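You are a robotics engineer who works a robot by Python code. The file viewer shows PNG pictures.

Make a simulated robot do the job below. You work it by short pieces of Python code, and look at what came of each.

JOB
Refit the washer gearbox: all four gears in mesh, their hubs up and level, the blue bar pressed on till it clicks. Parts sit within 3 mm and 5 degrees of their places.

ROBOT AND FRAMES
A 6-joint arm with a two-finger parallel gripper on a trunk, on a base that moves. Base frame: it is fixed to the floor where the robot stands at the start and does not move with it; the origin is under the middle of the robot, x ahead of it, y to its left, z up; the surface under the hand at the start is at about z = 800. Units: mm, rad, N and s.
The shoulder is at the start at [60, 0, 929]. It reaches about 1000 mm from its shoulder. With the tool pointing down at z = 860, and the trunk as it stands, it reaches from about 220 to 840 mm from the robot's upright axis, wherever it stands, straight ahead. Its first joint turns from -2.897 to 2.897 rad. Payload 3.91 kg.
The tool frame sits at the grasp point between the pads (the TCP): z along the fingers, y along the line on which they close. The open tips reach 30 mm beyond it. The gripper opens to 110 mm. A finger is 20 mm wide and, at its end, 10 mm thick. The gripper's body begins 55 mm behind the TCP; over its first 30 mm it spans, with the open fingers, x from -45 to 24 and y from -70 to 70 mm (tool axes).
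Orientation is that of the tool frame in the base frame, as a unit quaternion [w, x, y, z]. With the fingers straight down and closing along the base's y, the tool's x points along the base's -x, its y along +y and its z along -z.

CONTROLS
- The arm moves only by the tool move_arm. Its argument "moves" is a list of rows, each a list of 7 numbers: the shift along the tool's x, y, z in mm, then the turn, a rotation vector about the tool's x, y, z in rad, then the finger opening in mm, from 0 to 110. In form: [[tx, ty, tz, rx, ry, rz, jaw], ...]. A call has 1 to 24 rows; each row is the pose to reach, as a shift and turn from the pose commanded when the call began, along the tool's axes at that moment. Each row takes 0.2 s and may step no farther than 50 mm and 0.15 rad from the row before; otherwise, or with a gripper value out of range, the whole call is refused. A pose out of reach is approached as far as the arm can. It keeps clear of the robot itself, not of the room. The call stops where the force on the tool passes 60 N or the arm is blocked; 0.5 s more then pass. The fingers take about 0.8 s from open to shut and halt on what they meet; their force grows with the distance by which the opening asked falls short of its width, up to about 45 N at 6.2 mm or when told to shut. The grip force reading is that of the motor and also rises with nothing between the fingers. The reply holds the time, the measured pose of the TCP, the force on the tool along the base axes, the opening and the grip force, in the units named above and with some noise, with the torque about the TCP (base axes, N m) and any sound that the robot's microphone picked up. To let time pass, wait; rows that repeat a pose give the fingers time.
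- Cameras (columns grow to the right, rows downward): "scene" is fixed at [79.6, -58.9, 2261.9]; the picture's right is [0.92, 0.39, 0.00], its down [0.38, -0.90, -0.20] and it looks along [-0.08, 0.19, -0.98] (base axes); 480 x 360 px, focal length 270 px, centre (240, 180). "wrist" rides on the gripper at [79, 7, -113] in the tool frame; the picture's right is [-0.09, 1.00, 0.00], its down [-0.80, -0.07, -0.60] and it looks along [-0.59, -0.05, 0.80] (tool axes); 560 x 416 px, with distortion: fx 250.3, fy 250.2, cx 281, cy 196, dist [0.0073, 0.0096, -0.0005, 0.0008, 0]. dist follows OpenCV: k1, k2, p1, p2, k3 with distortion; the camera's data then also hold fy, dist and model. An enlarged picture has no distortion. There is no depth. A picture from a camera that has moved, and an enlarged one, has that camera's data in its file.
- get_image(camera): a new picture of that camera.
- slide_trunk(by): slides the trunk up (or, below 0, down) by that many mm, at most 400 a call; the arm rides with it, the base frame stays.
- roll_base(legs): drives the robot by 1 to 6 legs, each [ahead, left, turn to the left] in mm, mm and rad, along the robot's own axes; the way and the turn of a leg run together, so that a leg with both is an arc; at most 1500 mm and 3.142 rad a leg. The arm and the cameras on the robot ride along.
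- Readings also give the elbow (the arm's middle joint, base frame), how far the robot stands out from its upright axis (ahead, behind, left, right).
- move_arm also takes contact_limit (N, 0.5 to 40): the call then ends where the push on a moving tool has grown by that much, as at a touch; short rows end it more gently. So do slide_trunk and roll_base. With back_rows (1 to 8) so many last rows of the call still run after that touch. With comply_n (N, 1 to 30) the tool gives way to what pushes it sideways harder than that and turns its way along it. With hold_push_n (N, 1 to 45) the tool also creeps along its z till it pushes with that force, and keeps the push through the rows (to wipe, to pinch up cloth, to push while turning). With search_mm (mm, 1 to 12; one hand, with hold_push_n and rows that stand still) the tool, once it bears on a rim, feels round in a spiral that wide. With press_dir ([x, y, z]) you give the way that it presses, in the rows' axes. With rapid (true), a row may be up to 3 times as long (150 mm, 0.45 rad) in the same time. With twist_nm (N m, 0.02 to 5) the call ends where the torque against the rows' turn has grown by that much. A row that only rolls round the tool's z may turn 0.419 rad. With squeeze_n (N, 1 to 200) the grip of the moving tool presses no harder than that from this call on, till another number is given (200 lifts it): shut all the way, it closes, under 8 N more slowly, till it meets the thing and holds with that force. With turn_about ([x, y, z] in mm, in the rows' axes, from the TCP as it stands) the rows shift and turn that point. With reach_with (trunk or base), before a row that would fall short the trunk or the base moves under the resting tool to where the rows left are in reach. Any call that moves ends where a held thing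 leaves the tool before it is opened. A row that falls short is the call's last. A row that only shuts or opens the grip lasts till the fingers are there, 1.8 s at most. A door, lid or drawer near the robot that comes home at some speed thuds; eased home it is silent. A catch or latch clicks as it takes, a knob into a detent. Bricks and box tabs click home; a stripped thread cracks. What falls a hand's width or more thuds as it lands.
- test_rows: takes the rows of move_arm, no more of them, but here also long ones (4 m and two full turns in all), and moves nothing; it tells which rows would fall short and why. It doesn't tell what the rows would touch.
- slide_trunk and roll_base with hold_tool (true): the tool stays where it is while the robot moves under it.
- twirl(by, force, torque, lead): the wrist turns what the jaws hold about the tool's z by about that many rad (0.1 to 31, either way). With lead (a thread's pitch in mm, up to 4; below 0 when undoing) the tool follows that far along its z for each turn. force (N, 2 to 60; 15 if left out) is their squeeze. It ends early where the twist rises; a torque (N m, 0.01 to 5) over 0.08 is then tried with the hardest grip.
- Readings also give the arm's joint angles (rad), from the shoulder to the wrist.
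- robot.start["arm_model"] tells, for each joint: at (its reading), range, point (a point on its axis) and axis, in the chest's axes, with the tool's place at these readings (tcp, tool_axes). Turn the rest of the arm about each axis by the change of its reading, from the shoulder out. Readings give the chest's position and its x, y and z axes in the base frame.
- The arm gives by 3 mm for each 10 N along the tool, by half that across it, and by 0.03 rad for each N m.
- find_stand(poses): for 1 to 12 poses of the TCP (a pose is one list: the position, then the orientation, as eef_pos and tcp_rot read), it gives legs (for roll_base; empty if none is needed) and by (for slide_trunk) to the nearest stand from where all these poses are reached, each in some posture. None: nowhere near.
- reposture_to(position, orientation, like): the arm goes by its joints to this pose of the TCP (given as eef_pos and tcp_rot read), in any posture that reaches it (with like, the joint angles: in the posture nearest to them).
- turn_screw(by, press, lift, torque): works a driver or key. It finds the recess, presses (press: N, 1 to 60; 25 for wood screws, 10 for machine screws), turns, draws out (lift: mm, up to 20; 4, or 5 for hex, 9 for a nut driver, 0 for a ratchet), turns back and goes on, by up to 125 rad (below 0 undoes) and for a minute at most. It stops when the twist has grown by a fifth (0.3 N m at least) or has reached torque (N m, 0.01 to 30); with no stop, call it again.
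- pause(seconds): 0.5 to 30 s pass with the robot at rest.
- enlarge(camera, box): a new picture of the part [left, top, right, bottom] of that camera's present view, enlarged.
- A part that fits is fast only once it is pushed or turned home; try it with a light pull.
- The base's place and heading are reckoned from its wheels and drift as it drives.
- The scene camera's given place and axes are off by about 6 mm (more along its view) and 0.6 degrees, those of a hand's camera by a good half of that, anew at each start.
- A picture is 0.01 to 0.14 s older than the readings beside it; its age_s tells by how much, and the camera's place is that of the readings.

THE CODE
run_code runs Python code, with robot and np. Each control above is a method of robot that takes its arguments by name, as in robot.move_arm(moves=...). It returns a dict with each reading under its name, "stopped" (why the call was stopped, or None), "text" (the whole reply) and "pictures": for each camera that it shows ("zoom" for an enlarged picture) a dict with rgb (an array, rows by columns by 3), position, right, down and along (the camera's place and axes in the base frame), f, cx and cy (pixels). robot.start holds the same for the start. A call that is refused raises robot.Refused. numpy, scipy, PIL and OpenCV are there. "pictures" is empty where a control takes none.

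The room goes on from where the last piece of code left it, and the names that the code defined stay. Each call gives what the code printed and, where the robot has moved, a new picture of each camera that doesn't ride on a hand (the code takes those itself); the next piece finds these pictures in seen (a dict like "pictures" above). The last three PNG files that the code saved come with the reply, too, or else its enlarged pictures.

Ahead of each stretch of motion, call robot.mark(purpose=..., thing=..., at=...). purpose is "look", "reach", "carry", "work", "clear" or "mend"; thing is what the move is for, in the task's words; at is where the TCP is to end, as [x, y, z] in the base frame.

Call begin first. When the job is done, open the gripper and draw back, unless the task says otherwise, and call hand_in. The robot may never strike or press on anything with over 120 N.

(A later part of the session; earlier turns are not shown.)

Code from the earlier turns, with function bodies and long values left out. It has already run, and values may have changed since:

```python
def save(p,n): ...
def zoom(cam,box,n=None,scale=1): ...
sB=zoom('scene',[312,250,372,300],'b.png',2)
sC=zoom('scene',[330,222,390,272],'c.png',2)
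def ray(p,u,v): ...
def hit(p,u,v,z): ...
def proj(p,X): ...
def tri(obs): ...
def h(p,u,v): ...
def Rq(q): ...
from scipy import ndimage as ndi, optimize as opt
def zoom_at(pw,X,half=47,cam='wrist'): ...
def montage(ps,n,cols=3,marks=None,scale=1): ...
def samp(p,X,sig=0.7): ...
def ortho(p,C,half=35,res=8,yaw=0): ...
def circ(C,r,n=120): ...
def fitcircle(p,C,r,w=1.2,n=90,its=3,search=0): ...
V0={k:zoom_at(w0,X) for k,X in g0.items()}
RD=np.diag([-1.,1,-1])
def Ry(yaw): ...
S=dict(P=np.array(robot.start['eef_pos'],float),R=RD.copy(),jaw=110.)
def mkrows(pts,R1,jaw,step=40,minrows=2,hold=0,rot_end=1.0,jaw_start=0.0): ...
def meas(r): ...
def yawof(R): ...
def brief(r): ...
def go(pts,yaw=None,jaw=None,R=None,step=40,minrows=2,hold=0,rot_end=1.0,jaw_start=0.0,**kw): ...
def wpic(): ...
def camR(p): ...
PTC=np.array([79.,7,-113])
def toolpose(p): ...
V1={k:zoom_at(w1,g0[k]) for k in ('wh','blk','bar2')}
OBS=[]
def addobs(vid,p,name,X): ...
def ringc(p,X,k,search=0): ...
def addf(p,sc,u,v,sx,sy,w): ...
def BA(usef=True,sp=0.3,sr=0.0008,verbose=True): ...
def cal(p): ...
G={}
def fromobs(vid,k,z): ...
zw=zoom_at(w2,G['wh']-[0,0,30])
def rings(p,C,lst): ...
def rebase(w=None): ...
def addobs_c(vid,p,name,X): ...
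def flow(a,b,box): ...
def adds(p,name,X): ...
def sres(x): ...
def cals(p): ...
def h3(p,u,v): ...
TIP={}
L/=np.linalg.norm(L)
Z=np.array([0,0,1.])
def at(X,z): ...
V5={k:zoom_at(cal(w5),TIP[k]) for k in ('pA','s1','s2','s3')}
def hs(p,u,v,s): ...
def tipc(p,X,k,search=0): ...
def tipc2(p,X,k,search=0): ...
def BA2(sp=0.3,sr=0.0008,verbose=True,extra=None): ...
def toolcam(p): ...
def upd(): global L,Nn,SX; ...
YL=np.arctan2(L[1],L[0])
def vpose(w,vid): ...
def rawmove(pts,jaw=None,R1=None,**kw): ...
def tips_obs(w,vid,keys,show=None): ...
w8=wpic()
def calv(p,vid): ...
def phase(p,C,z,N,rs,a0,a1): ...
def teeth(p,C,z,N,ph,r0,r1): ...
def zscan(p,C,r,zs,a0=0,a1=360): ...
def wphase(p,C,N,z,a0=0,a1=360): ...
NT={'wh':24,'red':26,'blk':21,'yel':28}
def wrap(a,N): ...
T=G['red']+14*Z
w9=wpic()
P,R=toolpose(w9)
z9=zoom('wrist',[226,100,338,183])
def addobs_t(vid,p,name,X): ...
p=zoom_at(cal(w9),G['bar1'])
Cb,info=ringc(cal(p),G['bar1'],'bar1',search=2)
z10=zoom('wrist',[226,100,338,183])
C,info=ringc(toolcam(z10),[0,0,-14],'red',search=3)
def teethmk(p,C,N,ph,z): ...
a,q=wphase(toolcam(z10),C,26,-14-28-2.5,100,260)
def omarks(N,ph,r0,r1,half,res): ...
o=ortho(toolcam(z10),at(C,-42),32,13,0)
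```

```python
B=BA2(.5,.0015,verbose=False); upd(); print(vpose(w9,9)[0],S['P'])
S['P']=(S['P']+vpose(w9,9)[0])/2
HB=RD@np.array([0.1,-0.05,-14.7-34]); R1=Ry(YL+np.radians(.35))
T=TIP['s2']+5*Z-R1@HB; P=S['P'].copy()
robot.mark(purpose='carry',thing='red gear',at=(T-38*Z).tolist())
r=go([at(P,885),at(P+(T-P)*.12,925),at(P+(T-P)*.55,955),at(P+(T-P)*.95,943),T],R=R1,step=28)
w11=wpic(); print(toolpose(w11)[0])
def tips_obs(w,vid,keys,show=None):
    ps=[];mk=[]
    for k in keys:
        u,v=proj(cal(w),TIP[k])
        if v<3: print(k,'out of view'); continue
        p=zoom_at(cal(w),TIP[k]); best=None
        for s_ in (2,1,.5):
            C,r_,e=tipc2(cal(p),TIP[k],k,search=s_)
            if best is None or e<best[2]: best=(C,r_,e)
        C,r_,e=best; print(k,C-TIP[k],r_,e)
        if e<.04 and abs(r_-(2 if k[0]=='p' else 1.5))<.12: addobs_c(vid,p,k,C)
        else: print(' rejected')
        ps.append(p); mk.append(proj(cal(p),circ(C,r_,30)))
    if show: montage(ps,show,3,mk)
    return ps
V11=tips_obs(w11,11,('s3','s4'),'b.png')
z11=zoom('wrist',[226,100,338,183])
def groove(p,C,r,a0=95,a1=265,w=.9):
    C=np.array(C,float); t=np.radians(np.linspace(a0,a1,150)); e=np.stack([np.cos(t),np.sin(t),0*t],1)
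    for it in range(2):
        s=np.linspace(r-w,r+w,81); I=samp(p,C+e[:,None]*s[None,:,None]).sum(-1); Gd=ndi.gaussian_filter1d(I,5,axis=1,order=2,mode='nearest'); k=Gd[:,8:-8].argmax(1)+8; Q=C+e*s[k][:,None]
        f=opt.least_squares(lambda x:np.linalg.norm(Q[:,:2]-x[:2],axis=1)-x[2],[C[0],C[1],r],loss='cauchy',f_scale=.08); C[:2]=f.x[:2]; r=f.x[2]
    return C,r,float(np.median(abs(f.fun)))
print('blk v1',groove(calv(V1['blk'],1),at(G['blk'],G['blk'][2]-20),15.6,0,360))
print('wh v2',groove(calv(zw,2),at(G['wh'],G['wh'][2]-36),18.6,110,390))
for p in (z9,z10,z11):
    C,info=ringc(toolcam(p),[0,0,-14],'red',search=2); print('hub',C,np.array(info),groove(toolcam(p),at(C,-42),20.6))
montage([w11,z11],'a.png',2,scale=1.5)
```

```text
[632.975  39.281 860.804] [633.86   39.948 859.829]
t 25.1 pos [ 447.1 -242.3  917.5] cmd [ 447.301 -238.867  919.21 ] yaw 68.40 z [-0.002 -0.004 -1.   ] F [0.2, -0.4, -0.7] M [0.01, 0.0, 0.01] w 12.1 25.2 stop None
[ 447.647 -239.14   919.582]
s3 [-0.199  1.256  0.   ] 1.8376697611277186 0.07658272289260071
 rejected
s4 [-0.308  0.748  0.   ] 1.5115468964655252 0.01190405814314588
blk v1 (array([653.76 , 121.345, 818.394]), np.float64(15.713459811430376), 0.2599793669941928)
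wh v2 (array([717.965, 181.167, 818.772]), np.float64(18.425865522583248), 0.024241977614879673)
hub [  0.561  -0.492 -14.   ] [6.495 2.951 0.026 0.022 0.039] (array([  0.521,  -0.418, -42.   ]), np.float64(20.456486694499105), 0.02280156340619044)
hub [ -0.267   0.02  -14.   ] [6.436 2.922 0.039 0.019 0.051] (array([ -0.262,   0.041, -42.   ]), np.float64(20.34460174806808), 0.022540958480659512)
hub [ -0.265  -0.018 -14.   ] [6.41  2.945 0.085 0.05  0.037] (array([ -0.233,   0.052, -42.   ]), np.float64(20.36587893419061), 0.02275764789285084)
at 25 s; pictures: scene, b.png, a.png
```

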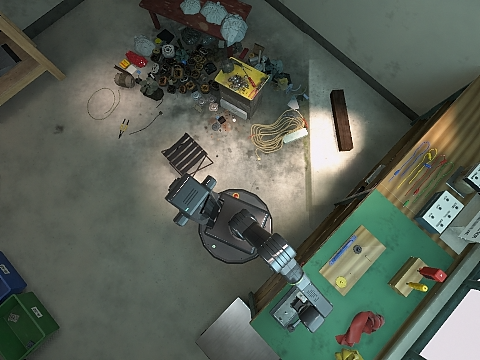

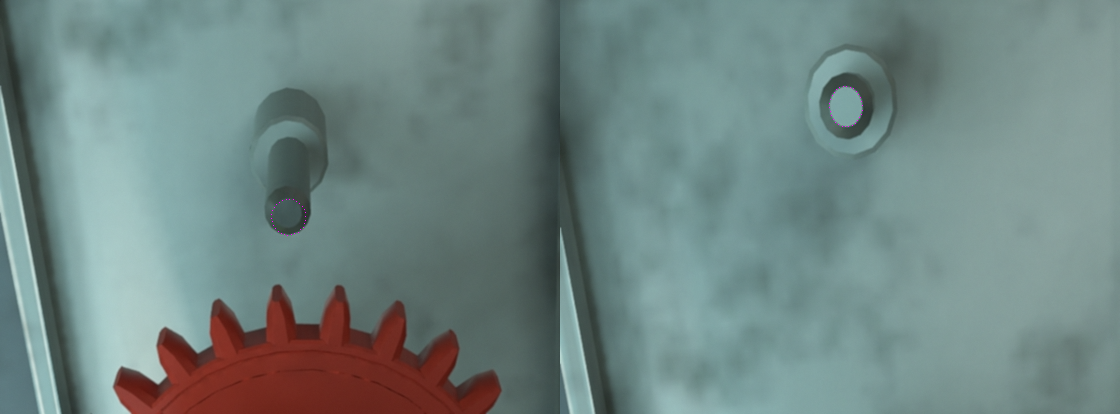

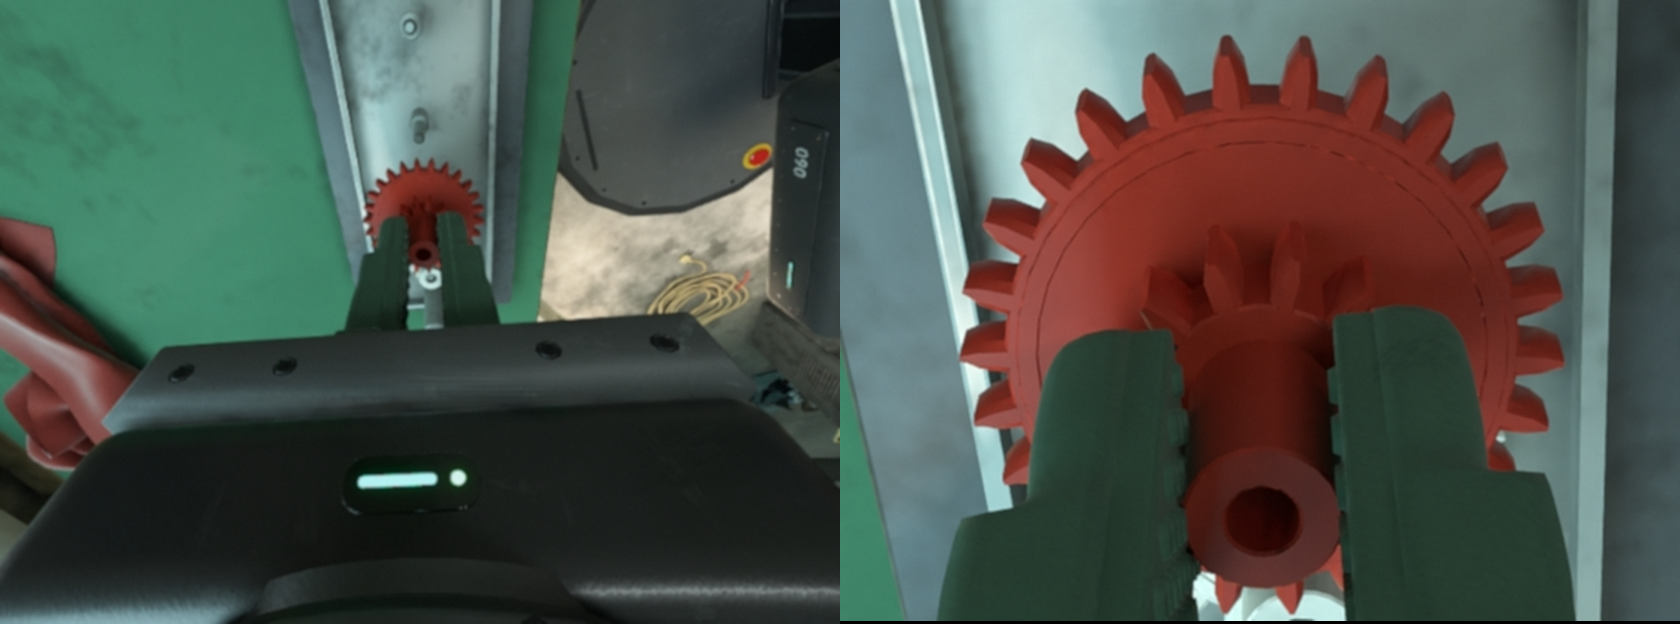

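```python
def tip_at(p,vid,k,off,search=0):
    C,r_,e=fitcircle(cal(p),TIP[k]+off,2.0 if k[0]=='p' else 1.5,w=.35,its=1,search=search); C,r_,e=fitcircle(cal(p),C,r_,w=.3,its=1); print(k,C-TIP[k],r_,e)
    if e<.04 and abs(r_-(2 if k[0]=='p' else 1.5))<.12: addobs_c(vid,p,k,C)
    else: print(' rejected')
    return proj(cal(p),circ(C,r_,30))
m1=tip_at(V11[0],11,'s3',[-.3,.85,0])
p=zoom_at(cal(w11),TIP['s1']); m2=tip_at(p,11,'s1',[-.3,.95,0],.5)
montage([V11[0],p],'a.png',2,[m1,m2],scale=1.5)
B=BA2(.5,.0015,verbose=False); upd(); print(B['dt'],B['V'][11])
P,R=vpose(w11,11); print(P,'bore-tip',P+R@HB-TIP['s2'],R[:,2],np.degrees(yawof(R)-YL))
```

```text
s3 [-0.285  0.847  0.   ] 1.4960838514135206 0.011819110516983589
s1 [-0.158  1.058  0.   ] 1.5116633681734288 0.019471476002289823
[-4.111 -0.987 -1.282] [ 0.215 -0.428 -0.266 -0.895 -0.201  0.056]
[ 447.881 -239.668  919.263] bore-tip [ 0.594 -1.038  4.883] [-0.001 -0.002 -1.   ] 0.19782388348004507
at 25 s; pictures: a.png
```

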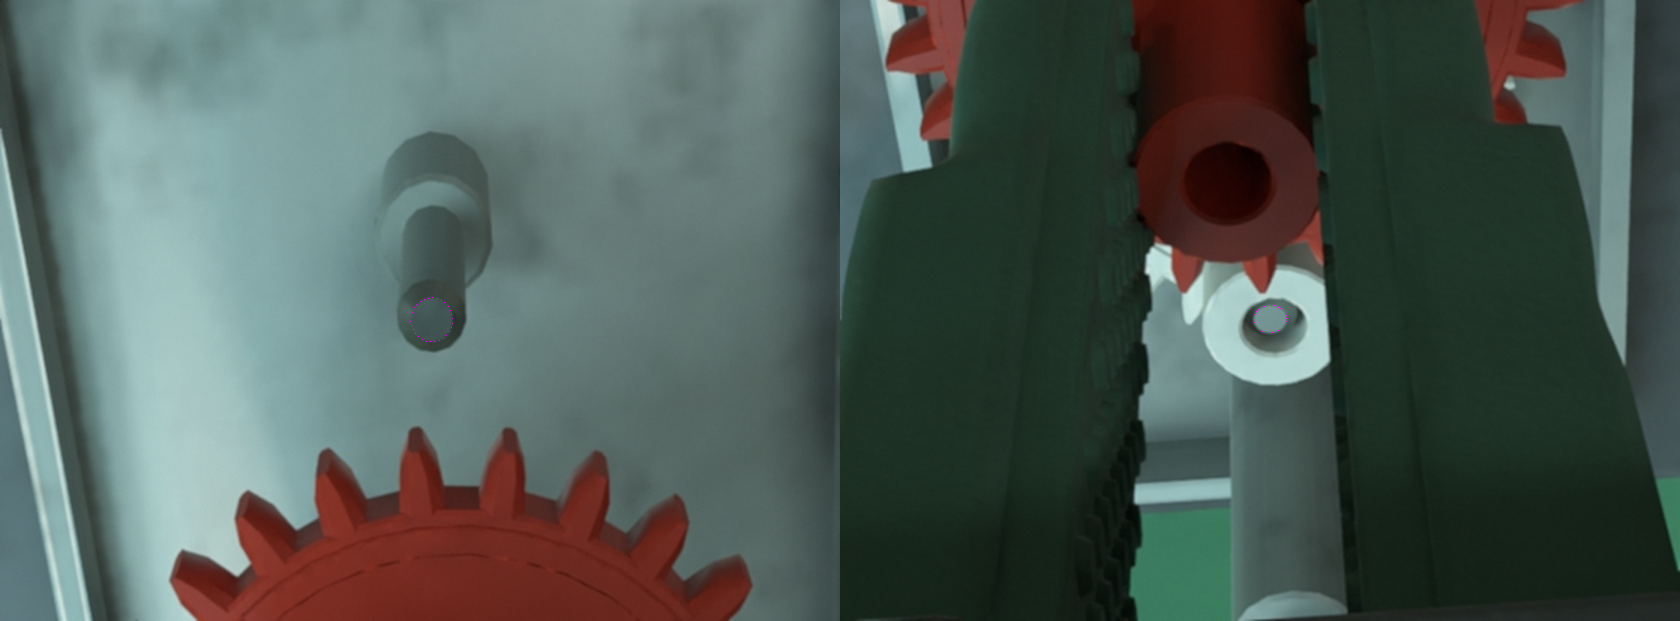

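```python
P,R=vpose(w11,11); S['P']=P.copy(); e=P+R@HB-TIP['s2']; T=P-e
r=rawmove([T+dz*Z for dz in (2.5,0,-2,-5,-10,-15,-20,-24,-26,-28,-30,-32,-34,-36,-37.5)],contact_limit=6)
w12=wpic(); V12=tips_obs(w12,12,('s2','s3','s4'),'b.png')
B=BA2(.5,.0015,verbose=False); upd(); P,R=vpose(w12,12); print(P,'bore-tip',P+R@HB-TIP['s2'],R[:,2],np.degrees(yawof(R)-YL))
z12=zoom('wrist',[226,100,338,183]); C,info=ringc(toolcam(z12),[0,0,-14],'red',search=2); print('hub',C,np.array(info),groove(toolcam(z12),at(C,-42),20.6))
montage([w12,z12],'a.png',2,scale=1.5)
```

```text
t 28.6 pos [ 446.2 -240.2  881.6] cmd [ 446.2 -240.2  881.6] yaw 68.40 z [-0.001 -0.003 -1.   ] F [2.9, 0.0, 0.3] M [0.0, -0.08, 0.03] w 12.1 25.7 stop stopped in row 15: the force on the tool changed by as much as was asked; the commanded pose now lies on the row's line, as far along as the tool got
s2 [-0.141 -1.557  0.   ] 1.5154414183862166 0.008665343166877948
s3 [ 0.335 -1.171  0.   ] 1.819775880087962 0.0820994466731716
 rejected
s4 [ 0.099 -0.985  0.   ] 1.4915748100321056 0.00836621244536817
[ 446.695 -238.817  881.8  ] bore-tip [ -0.635   0.119 -32.29 ] [-0.002  0.001 -1.   ] 0.21537687797835192
hub [ -0.018  -0.057 -14.   ] [6.308 2.979 0.122 0.067 0.568] (array([ -0.247,   0.033, -42.   ]), np.float64(20.357651481481213), 0.021925652743085777)
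at 29 s; pictures: scene, b.png, a.png
```

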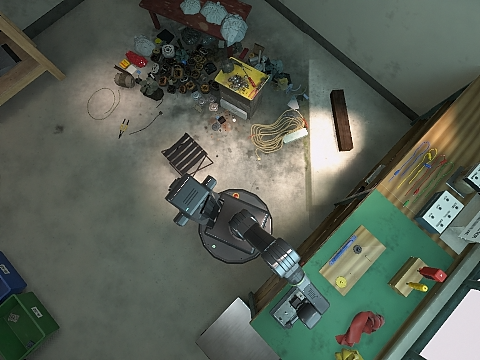

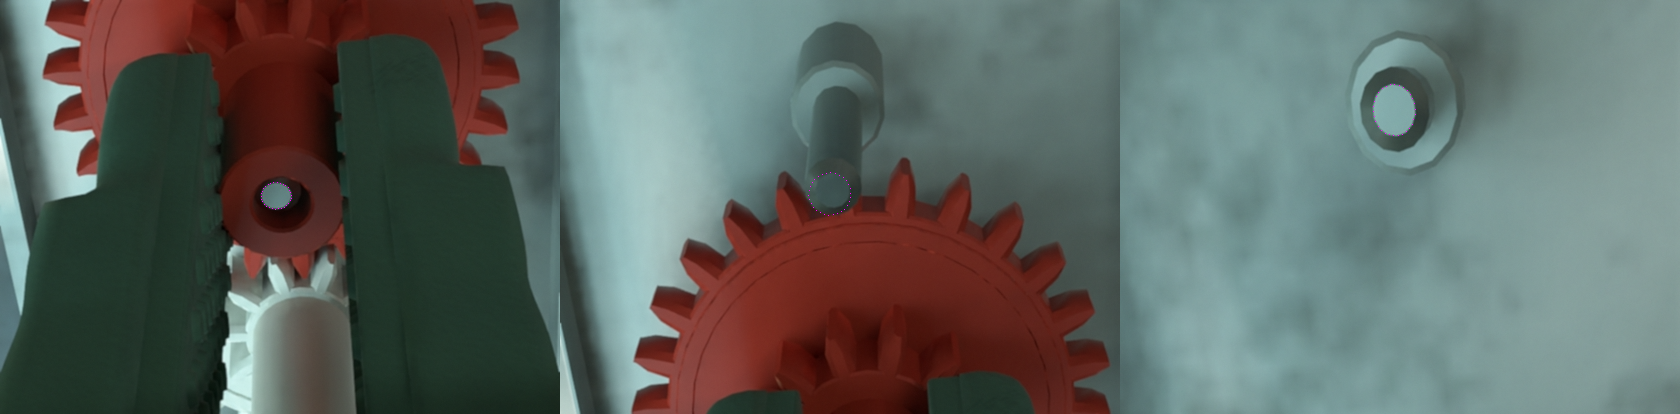

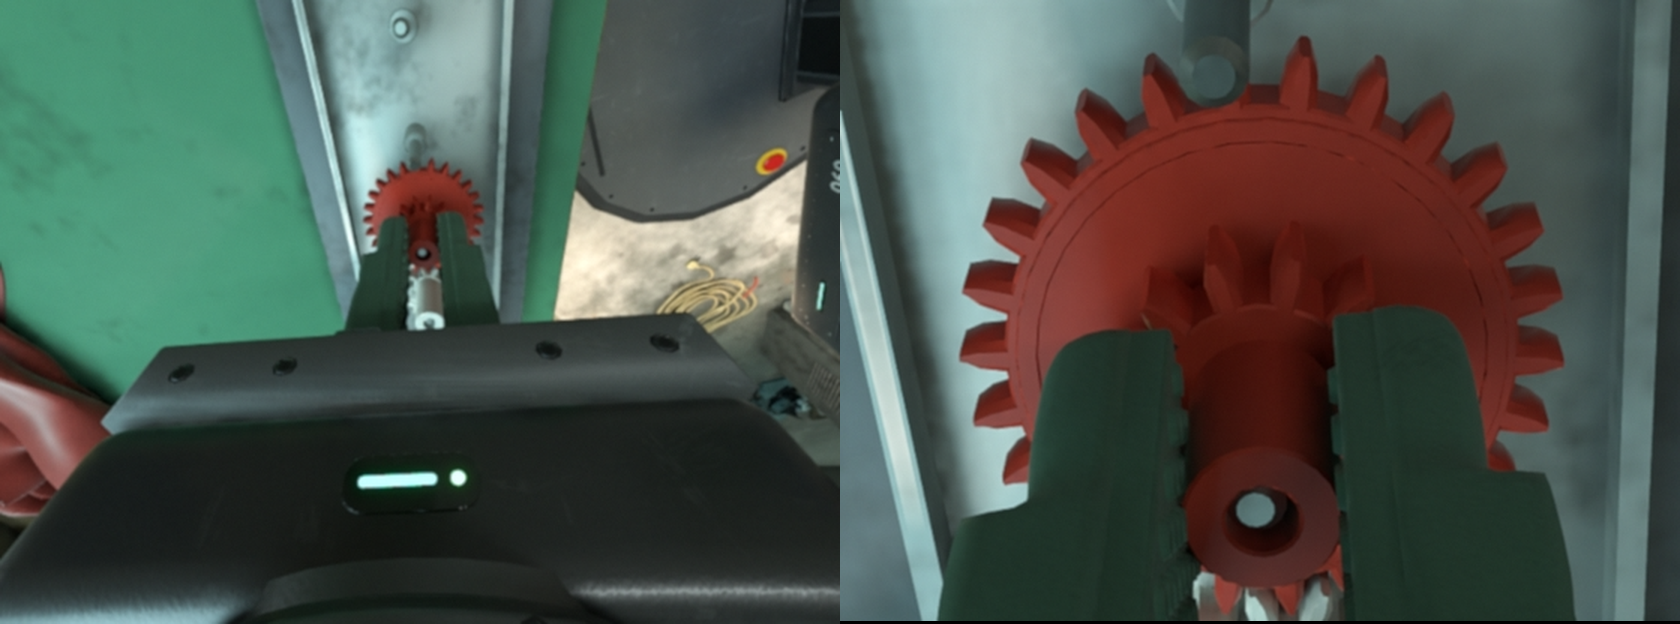

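```python
S['P']=vpose(w12,12)[0]
robot.mark(purpose='clear',thing='red gear',at=(S['P']+45*Z).tolist())
r=rawmove([S['P']],jaw=28)
w13=wpic(); V13=tips_obs(w13,13,('s1','s2','s4'))
B=BA2(.5,.0015,verbose=False); upd(); print(vpose(w13,13)[0])
z13=zoom('wrist',[222,105,342,194])
C,info=ringc(calv(z13,13),TIP['s2']+1*Z,'red',search=1); print(C-TIP['s2'],np.array(info))
Cg,rg,e=groove(calv(z13,13),at(C,C[2]-28),20.5,165,335); print(Cg-TIP['s2'],rg,e)
o=ortho(calv(z13,13),at(Cg,C[2]-20),20,20,YL)
montage([z13,o],'a.png',2,[None,omarks(13,180+180/13,10.3,15,20,20)],scale=1.2)
```

```text
t 29.4 pos [ 444.7 -241.6  881. ] cmd [ 446.695 -238.817  881.8  ] yaw 68.40 z [-0.001 -0.003 -1.   ] F [-0.4, 0.2, -0.1] M [0.02, 0.01, 0.02] w 27.9 0.1 stop None
s1 [-0.052 -0.852  0.   ] 1.6786161542865583 0.09497359282217921
 rejected
s2 [-0.056 -0.536  0.   ] 1.5277480611319643 0.010267027101324433
s4 [-0.052 -0.572  0.   ] 1.5057098147024655 0.011299600397081333
[ 445.714 -239.123  881.034]
[-0.206  0.758  1.   ] [6.523 2.992 0.082 0.08  0.509]
[ -0.47    0.348 -27.   ] 20.509436961055687 0.023214317098585013
at 29 s; pictures: scene, a.png
```

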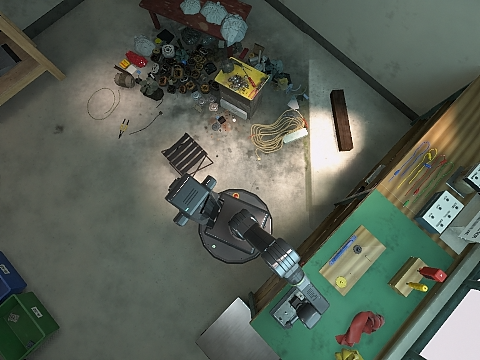

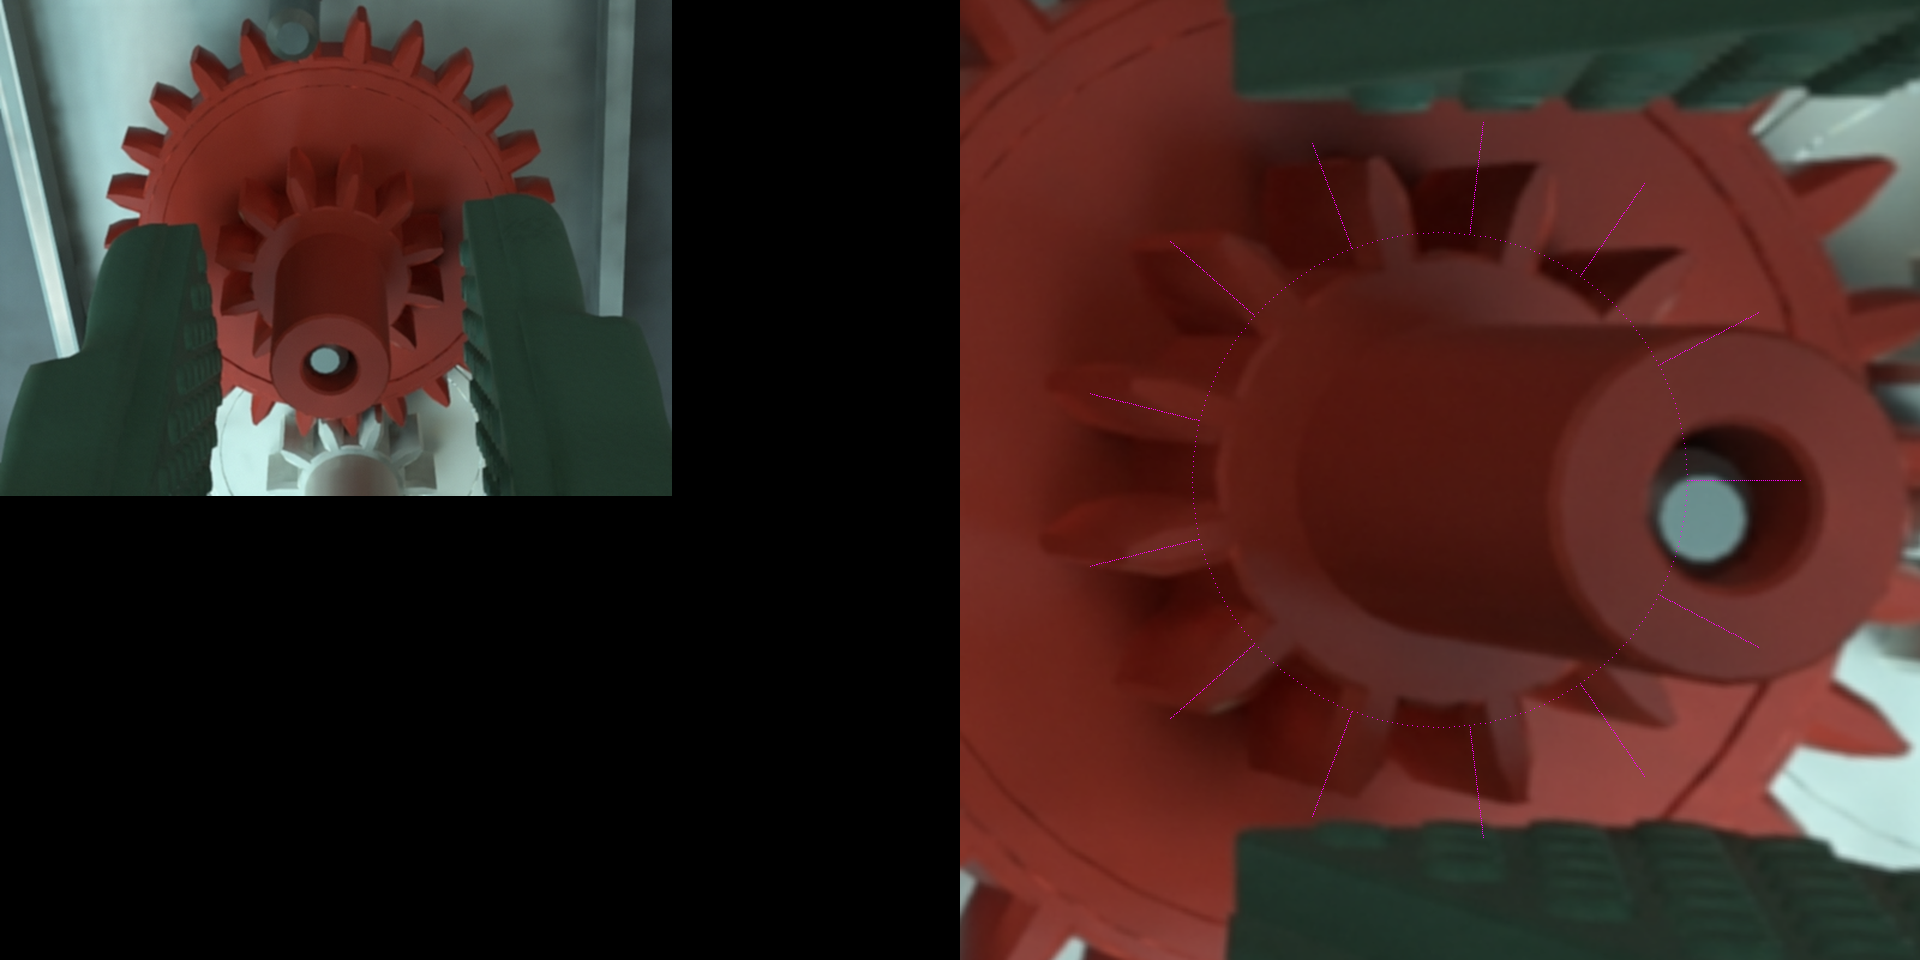

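```python
NT['blk']=22; ph=[]
for p in (calv(V1['blk'],1),cals(sC)):
    a,q=wphase(p,G['blk'],22,815); ph.append(wrap(a-np.degrees(YL),22)); print(ph[-1],q)
o=ortho(calv(V1['blk'],1),at(G['blk'],817.5),30,12,YL); montage([o],'b.png',1,[omarks(22,ph[0],19.3,24,30,12)])
turn=wrap(2.1-ph[0],22); print('turn',turn)
S['P']=vpose(w13,13)[0]
T=G['blk']+19.7*Z; P=S['P'].copy()
robot.mark(purpose='reach',thing='black gear',at=T.tolist())
r=go([at(P,905),at(P+(T-P)*.12,935),at(P+(T-P)*.55,945),at(P+(T-P)*.96,905),at(T,880),T],yaw=YL-np.radians(turn),jaw=28,step=28,rot_end=.7)
w14=wpic(); P,R=toolpose(w14); print(P)
z14=zoom('wrist',[226,100,338,183]); C,info=ringc(toolcam(z14),[0,0,-20],'blk',search=3); print('hub',C,np.array(info),groove(toolcam(z14),at(C,-40),16.5))
montage([w14,z14],'a.png',2,[None,proj(toolcam(z14),circ(C,6.5))],scale=1.5)
```

```text
2.7699417997558466 0.4628754364897227
2.0398952296803525 0.19950846581021953
turn -0.669941799755847
t 34.0 pos [653.7 120.4 856.9] cmd [653.585 121.958 858.047] yaw 68.90 z [ 0.002 -0.003 -1.   ] F [-0.5, 0.5, 0.4] M [0.01, -0.01, -0.01] w 27.9 0.1 stop None
[653.96  120.635 856.928]
hub [  0.518   0.674 -20.   ] [6.438 2.989 0.099 0.022 0.114] (array([  0.387,   0.859, -40.   ]), np.float64(16.615733609181675), 0.021997826789657893)
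at 34 s; pictures: scene, b.png, a.png
```

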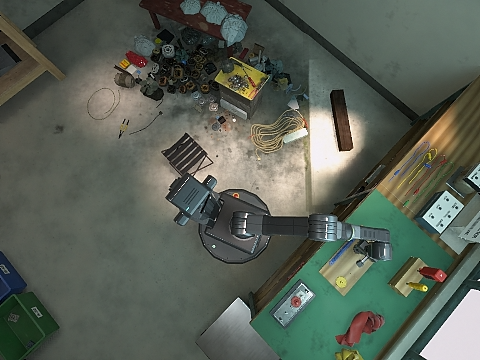

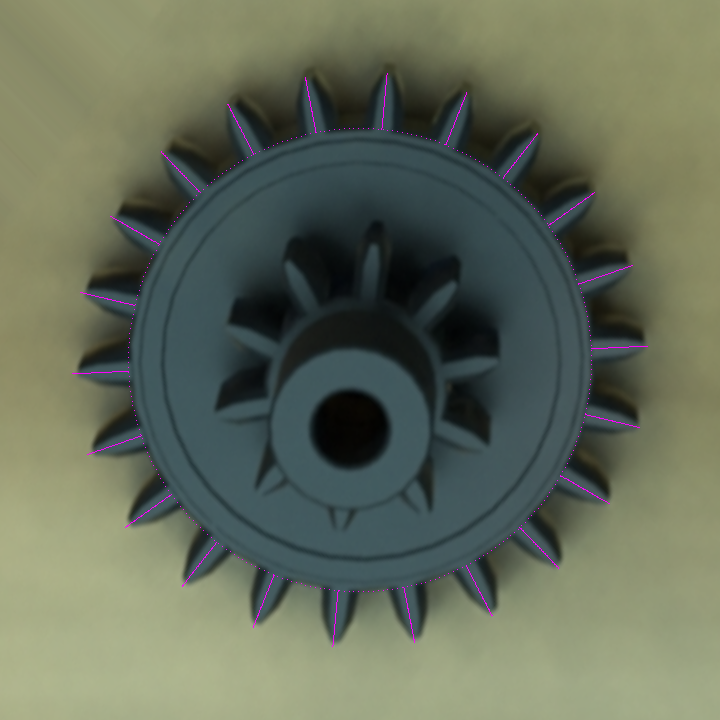

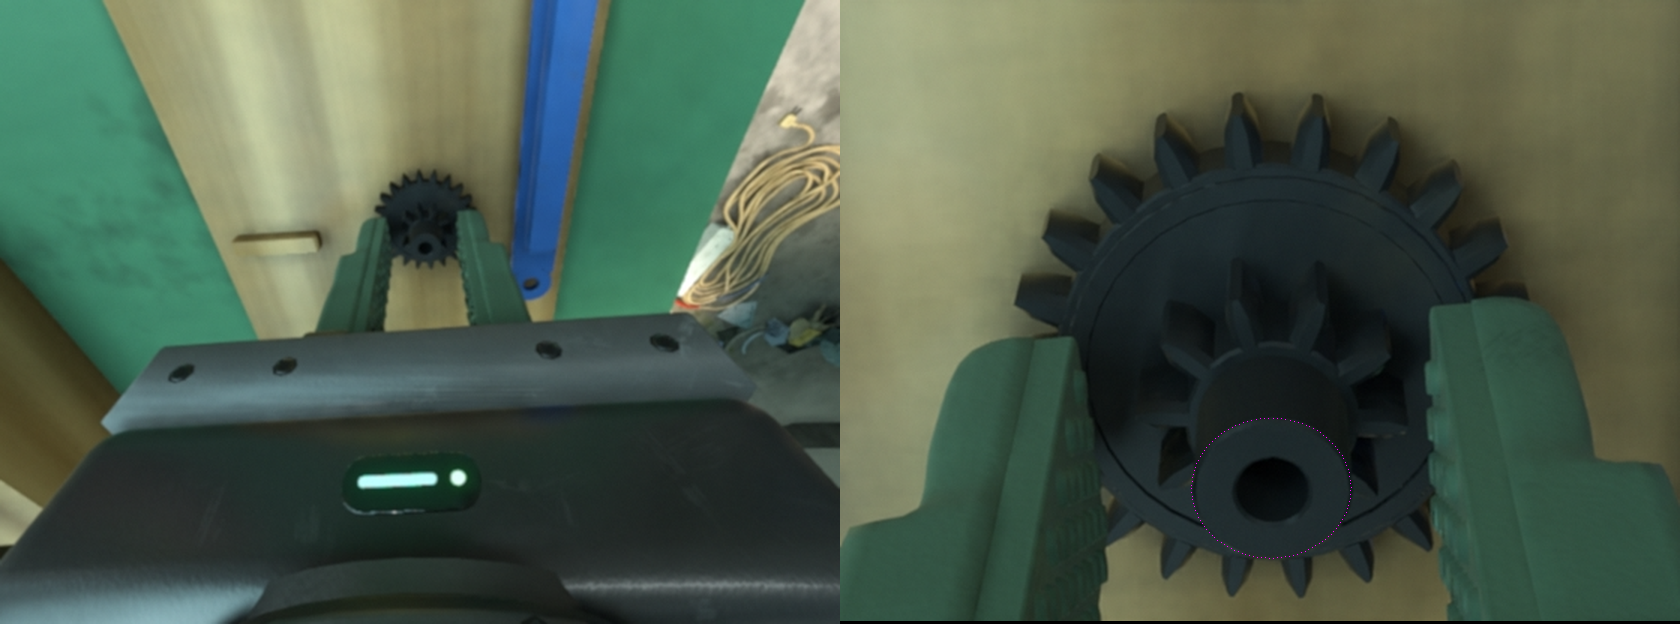

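```python
p=zoom_at(cal(w14),G['bar2']); zb14=p
r=robot.move_arm(moves=[[0,0,-.7,0,0,0,24],[0,0,-.7,0,0,0,0]],squeeze_n=30); S['P']=S['P']+.7*Z; S['jaw']=0; brief(r)
z15=zoom('wrist',[226,100,338,183]); C,info=ringc(toolcam(z15),[0,0,-20],'blk',search=3); g=groove(toolcam(z15),at(C,-40),16.5); print('hub',C,np.array(info),g)
def inhand(g,rtrue):
    c=RD@(PTC+B['dt']); return c+(g[0]-c)*rtrue/g[1]
W=inhand(g,16.47); print('wheel top',W)
a,q=wphase(toolcam(z15),W,22,W[2]-2.5,100,260); print('phase',a,q)
o=ortho(toolcam(z15),W,32,13,0)
montage([z15,(o*1.6).clip(0,255).astype(np.uint8)],'a.png',2,[None,omarks(22,a,19.3,24,32,13)])
```

```text
t 35.3 pos [654.1 120.  857.4] cmd [653.585 121.958 858.747] yaw 68.91 z [-0.006 -0.002 -1.   ] F [0.1, -0.5, -0.7] M [0.03, -0.01, 0.01] w 12.4 25.7 stop None
hub [  0.627  -0.043 -20.   ] [6.484 3.007 0.095 0.062 0.052] (array([  0.493,  -0.   , -40.   ]), np.float64(16.53830285422342), 0.02228964886545981)
wheel top [  0.181   0.025 -39.363]
phase 2.891568160176912 0.5616571101961625
at 35 s; pictures: scene, a.png
```

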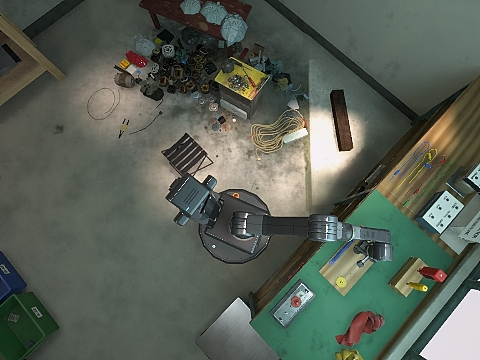

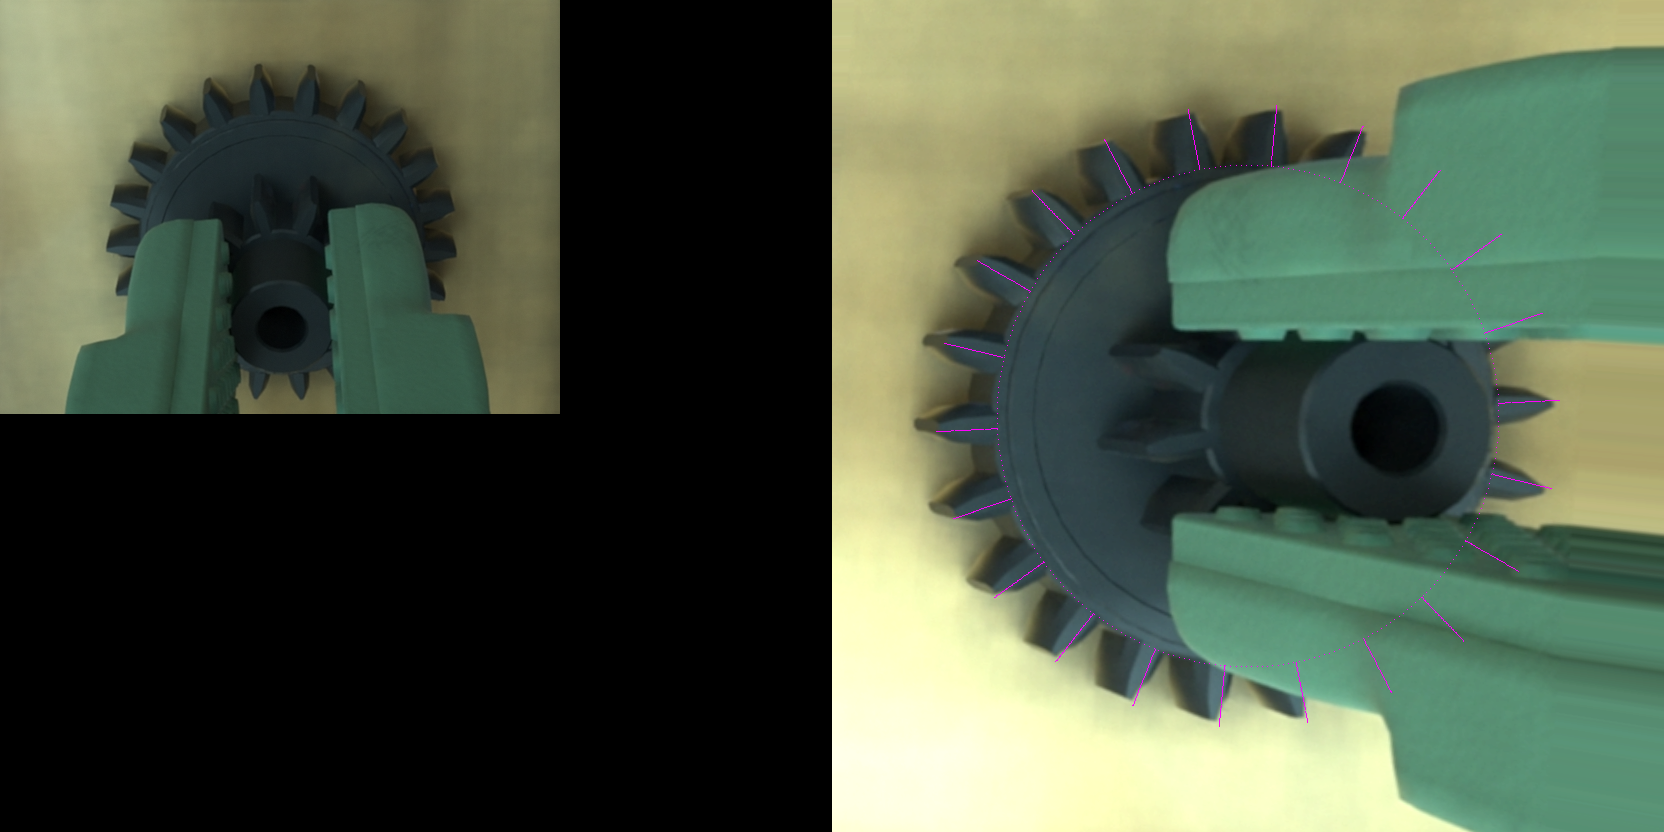

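```python
HB=RD@(W-6*Z); R1=Ry(YL)
S['P']=S['P']+[0.3,-0.7,-0.5]
T=TIP['s3']+5*Z-R1@HB; P=S['P'].copy()
robot.mark(purpose='carry',thing='black gear',at=(T-30*Z).tolist())
r=go([at(P,882),at(P+(T-P)*.12,925),at(P+(T-P)*.55,955),at(P+(T-P)*.96,938),T],R=R1,step=30)
w16=wpic(); print(toolpose(w16)[0])
def tips_obs(w,vid,keys,show=None):
    ps={};got={};mk=[]
    ok=lambda k,c: c[2]<.04 and abs(c[1]-(2 if k[0]=='p' else 1.5))<.1
    for k in keys:
        if proj(cal(w),TIP[k])[1]<3: print(k,'out of view'); continue
        p=ps[k]=zoom_at(cal(w),TIP[k]); got[k]=min([tipc2(cal(p),TIP[k],k,search=s_) for s_ in (2,1)],key=lambda c:c[2])
    good=[got[k][0]-TIP[k] for k in got if ok(k,got[k])]
    for k,p in ps.items():
        if not ok(k,got[k]) and good:
            cs=[]
            for a in (-.3,0,.3):
                for b in (-.3,0,.3):
                    C,r_,e=fitcircle(cal(p),TIP[k]+np.mean(good,0)+[a,b,0],2.0 if k[0]=='p' else 1.5,w=.35,its=1); cs.append(fitcircle(cal(p),C,r_,w=.3,its=1))
            cs=[c for c in cs if ok(k,c)]
            if cs: got[k]=min(cs,key=lambda c:c[2])
        C,r_,e=got[k]; print(k,C-TIP[k],round(r_,3),round(e,3),ok(k,got[k]))
        if ok(k,got[k]): addobs_c(vid,p,k,C)
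        mk.append(proj(cal(p),circ(C,r_,30)))
    if show: montage(list(ps.values()),show,3,mk)
    return ps
V16=tips_obs(w16,16,('s2','s4','pB'),'b.png')
z16=zoom('wrist',[226,100,338,183]); W=inhand(groove(toolcam(z16),W,16.5),16.47); print(W); HB=RD@(W-6*Z)
B=BA2(.5,.0015,verbose=False); upd(); P,R=vpose(w16,16); print(B['dt'],P,'bore-tip',P+R@HB-TIP['s3'],R[:,2],np.degrees(yawof(R)-YL))
montage([w16,z16],'a.png',2,scale=1.5)
```

```text
t 39.9 pos [ 436.6 -270.9  913.9] cmd [ 434.423 -271.022  915.735] yaw 67.98 z [-0.002 -0.001 -1.   ] F [-0.8, 0.1, 0.2] M [-0.01, 0.02, 0.01] w 12.4 25.7 stop None
[ 437.218 -268.59   914.101]
pB out of view
s2 [0.361 1.177 0.   ] 1.527 0.015 True
s4 [0.409 1.371 0.   ] 1.491 0.013 True
[  0.218   0.026 -39.41 ]
[-4.071 -0.965 -1.276] [ 436.862 -269.727  914.314] bore-tip [2.362 1.135 3.49 ] [-0.001 -0.    -1.   ] -0.2509970310500969
at 40 s; pictures: scene, b.png, a.png
```

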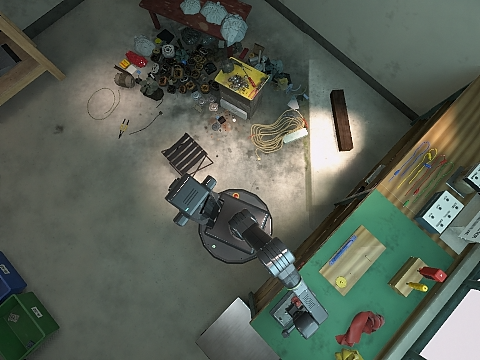

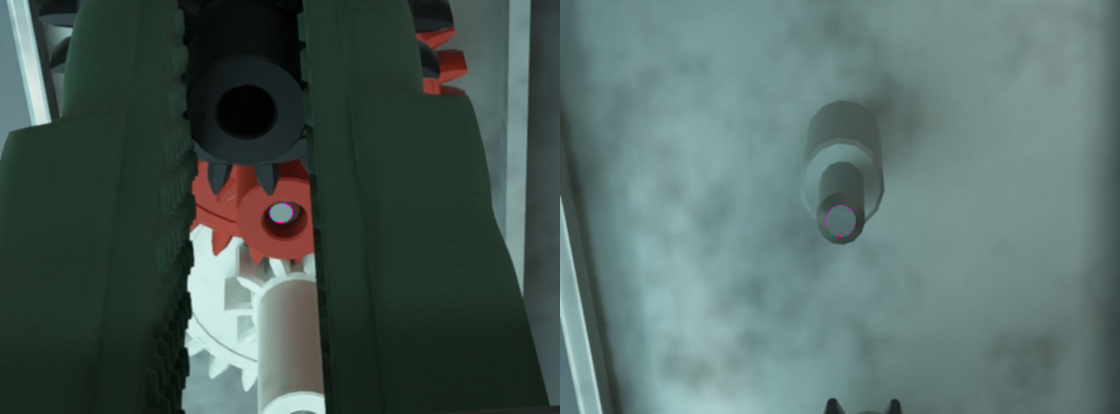

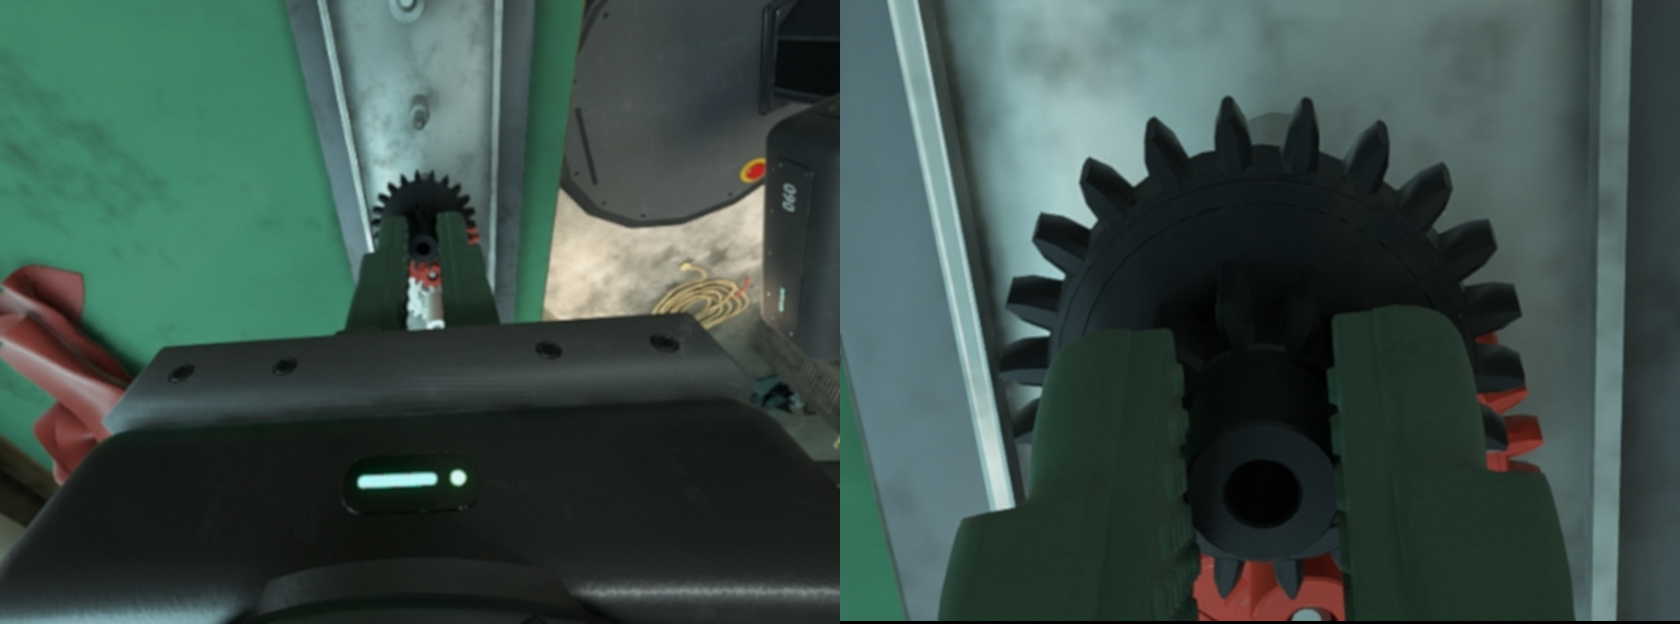

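```python
P,R=vpose(w16,16); S['P']=P.copy(); e=P+R@HB-TIP['s3']; T=P-e+[0.5,0,0]
r=rawmove([T+dz*Z for dz in (2.2,0.5,-1.5,-5,-10,-15,-18,-20,-22,-24,-26,-28,-29.5)],contact_limit=6)
w17=wpic(); V17=tips_obs(w17,17,('s3','s4','pB'),'b.png')
B=BA2(.5,.0015,verbose=False); upd(); P,R=vpose(w17,17); print(P,'bore-tip',P+R@HB-TIP['s3'],R[:,2],np.degrees(yawof(R)-YL))
z17=zoom('wrist',[222,105,342,194]); print(inhand(groove(toolcam(z17),W,16.5),16.47))
montage([w17,z17],'a.png',2,scale=1.5)
```

```text
t 42.3 pos [ 434.3 -271.   894.4] cmd [ 434.3 -271.   894.4] yaw 68.08 z [ 0.    -0.007 -1.   ] F [0.5, -2.4, -1.7] M [-0.1, -0.02, 0.03] w 12.4 25.6 stop stopped in row 10: the force on the tool changed by as much as was asked; the commanded pose now lies on the row's line, as far along as the tool got
pB out of view
s3 [-0.222  1.181  0.   ] 1.886 0.121 False
s4 [0.466 0.138 0.   ] 1.835 0.095 False
Traceback (most recent call last):
  File "code31", line 4, in <module>
    B=BA2(.5,.0015,verbose=False); upd(); P,R=vpose(w17,17); print(P,'bore-tip',P+R@HB-TIP['s3'],R[:,2],np.degrees(yawof(R)-YL))
                                              ~~~~~^^^^^^^^
  File "code18", line 4, in vpose
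    P,R=toolpose(w); v=B['V'][vid]; dR=Rot.from_rotvec(v[3:]/1000).as_matrix(); c=cal(w)['position']; return c+v[:3]+dR@(P-c),dR@R
                       ~~~~~~^^^^^
KeyError: 17
at 42 s; pictures: scene, b.png
```

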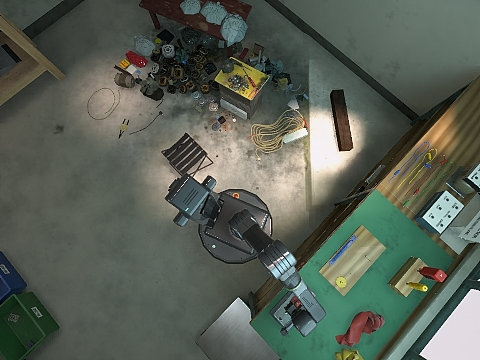

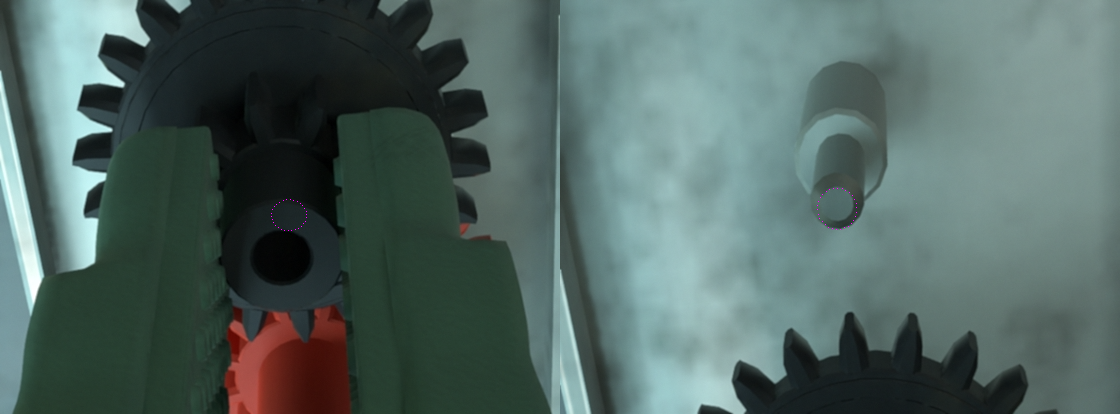

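```python
m=tip_at(V17['s4'],17,'s4',[.45,-.2,0])
p1=zoom_at(cal(w17),TIP['s2']); m1=tip_at(p1,17,'s2',[.45,-.2,0],1)
B=BA2(.5,.0015,verbose=False); upd(); P,R=vpose(w17,17); print(P,'bore-tip',P+R@HB-TIP['s3'],R[:,2],np.degrees(yawof(R)-YL))
z17=zoom('wrist',[222,105,342,194]); print(inhand(groove(toolcam(z17),W,16.5),16.47),ringc(toolcam(z17),W+20*Z,'blk',search=1))
zz=zoom('wrist',[255,155,315,200])
def gam(p,g=.6): return (255*(p['rgb']/255.)**g).astype(np.uint8)
montage([gam(zz),gam(z17)],'a.png',2,scale=1.7)
ss=zoom('scene',[268,282,328,327]); montage([ss],'b.png',1,scale=2)
```

```text
s4 [ 0.273 -0.229  0.   ] 1.4944846984957258 0.015294868715377774
s2 [ 0.259 -0.121  0.   ] 1.5306078835544659 0.01718287686583897
[ 434.4   -270.354  894.623] bore-tip [ -0.084   0.39  -16.212] [ 0.    -0.004 -1.   ] -0.23210907989823507
[  0.219   0.002 -39.439] (array([  0.576,  -0.052, -19.41 ]), (np.float64(6.318884611985785), np.float64(3.2031642865307837), 0.09438168220491505, 0.020120080446241362, np.float64(0.09277920890440321)))
at 42 s; pictures: a.png, b.png
```

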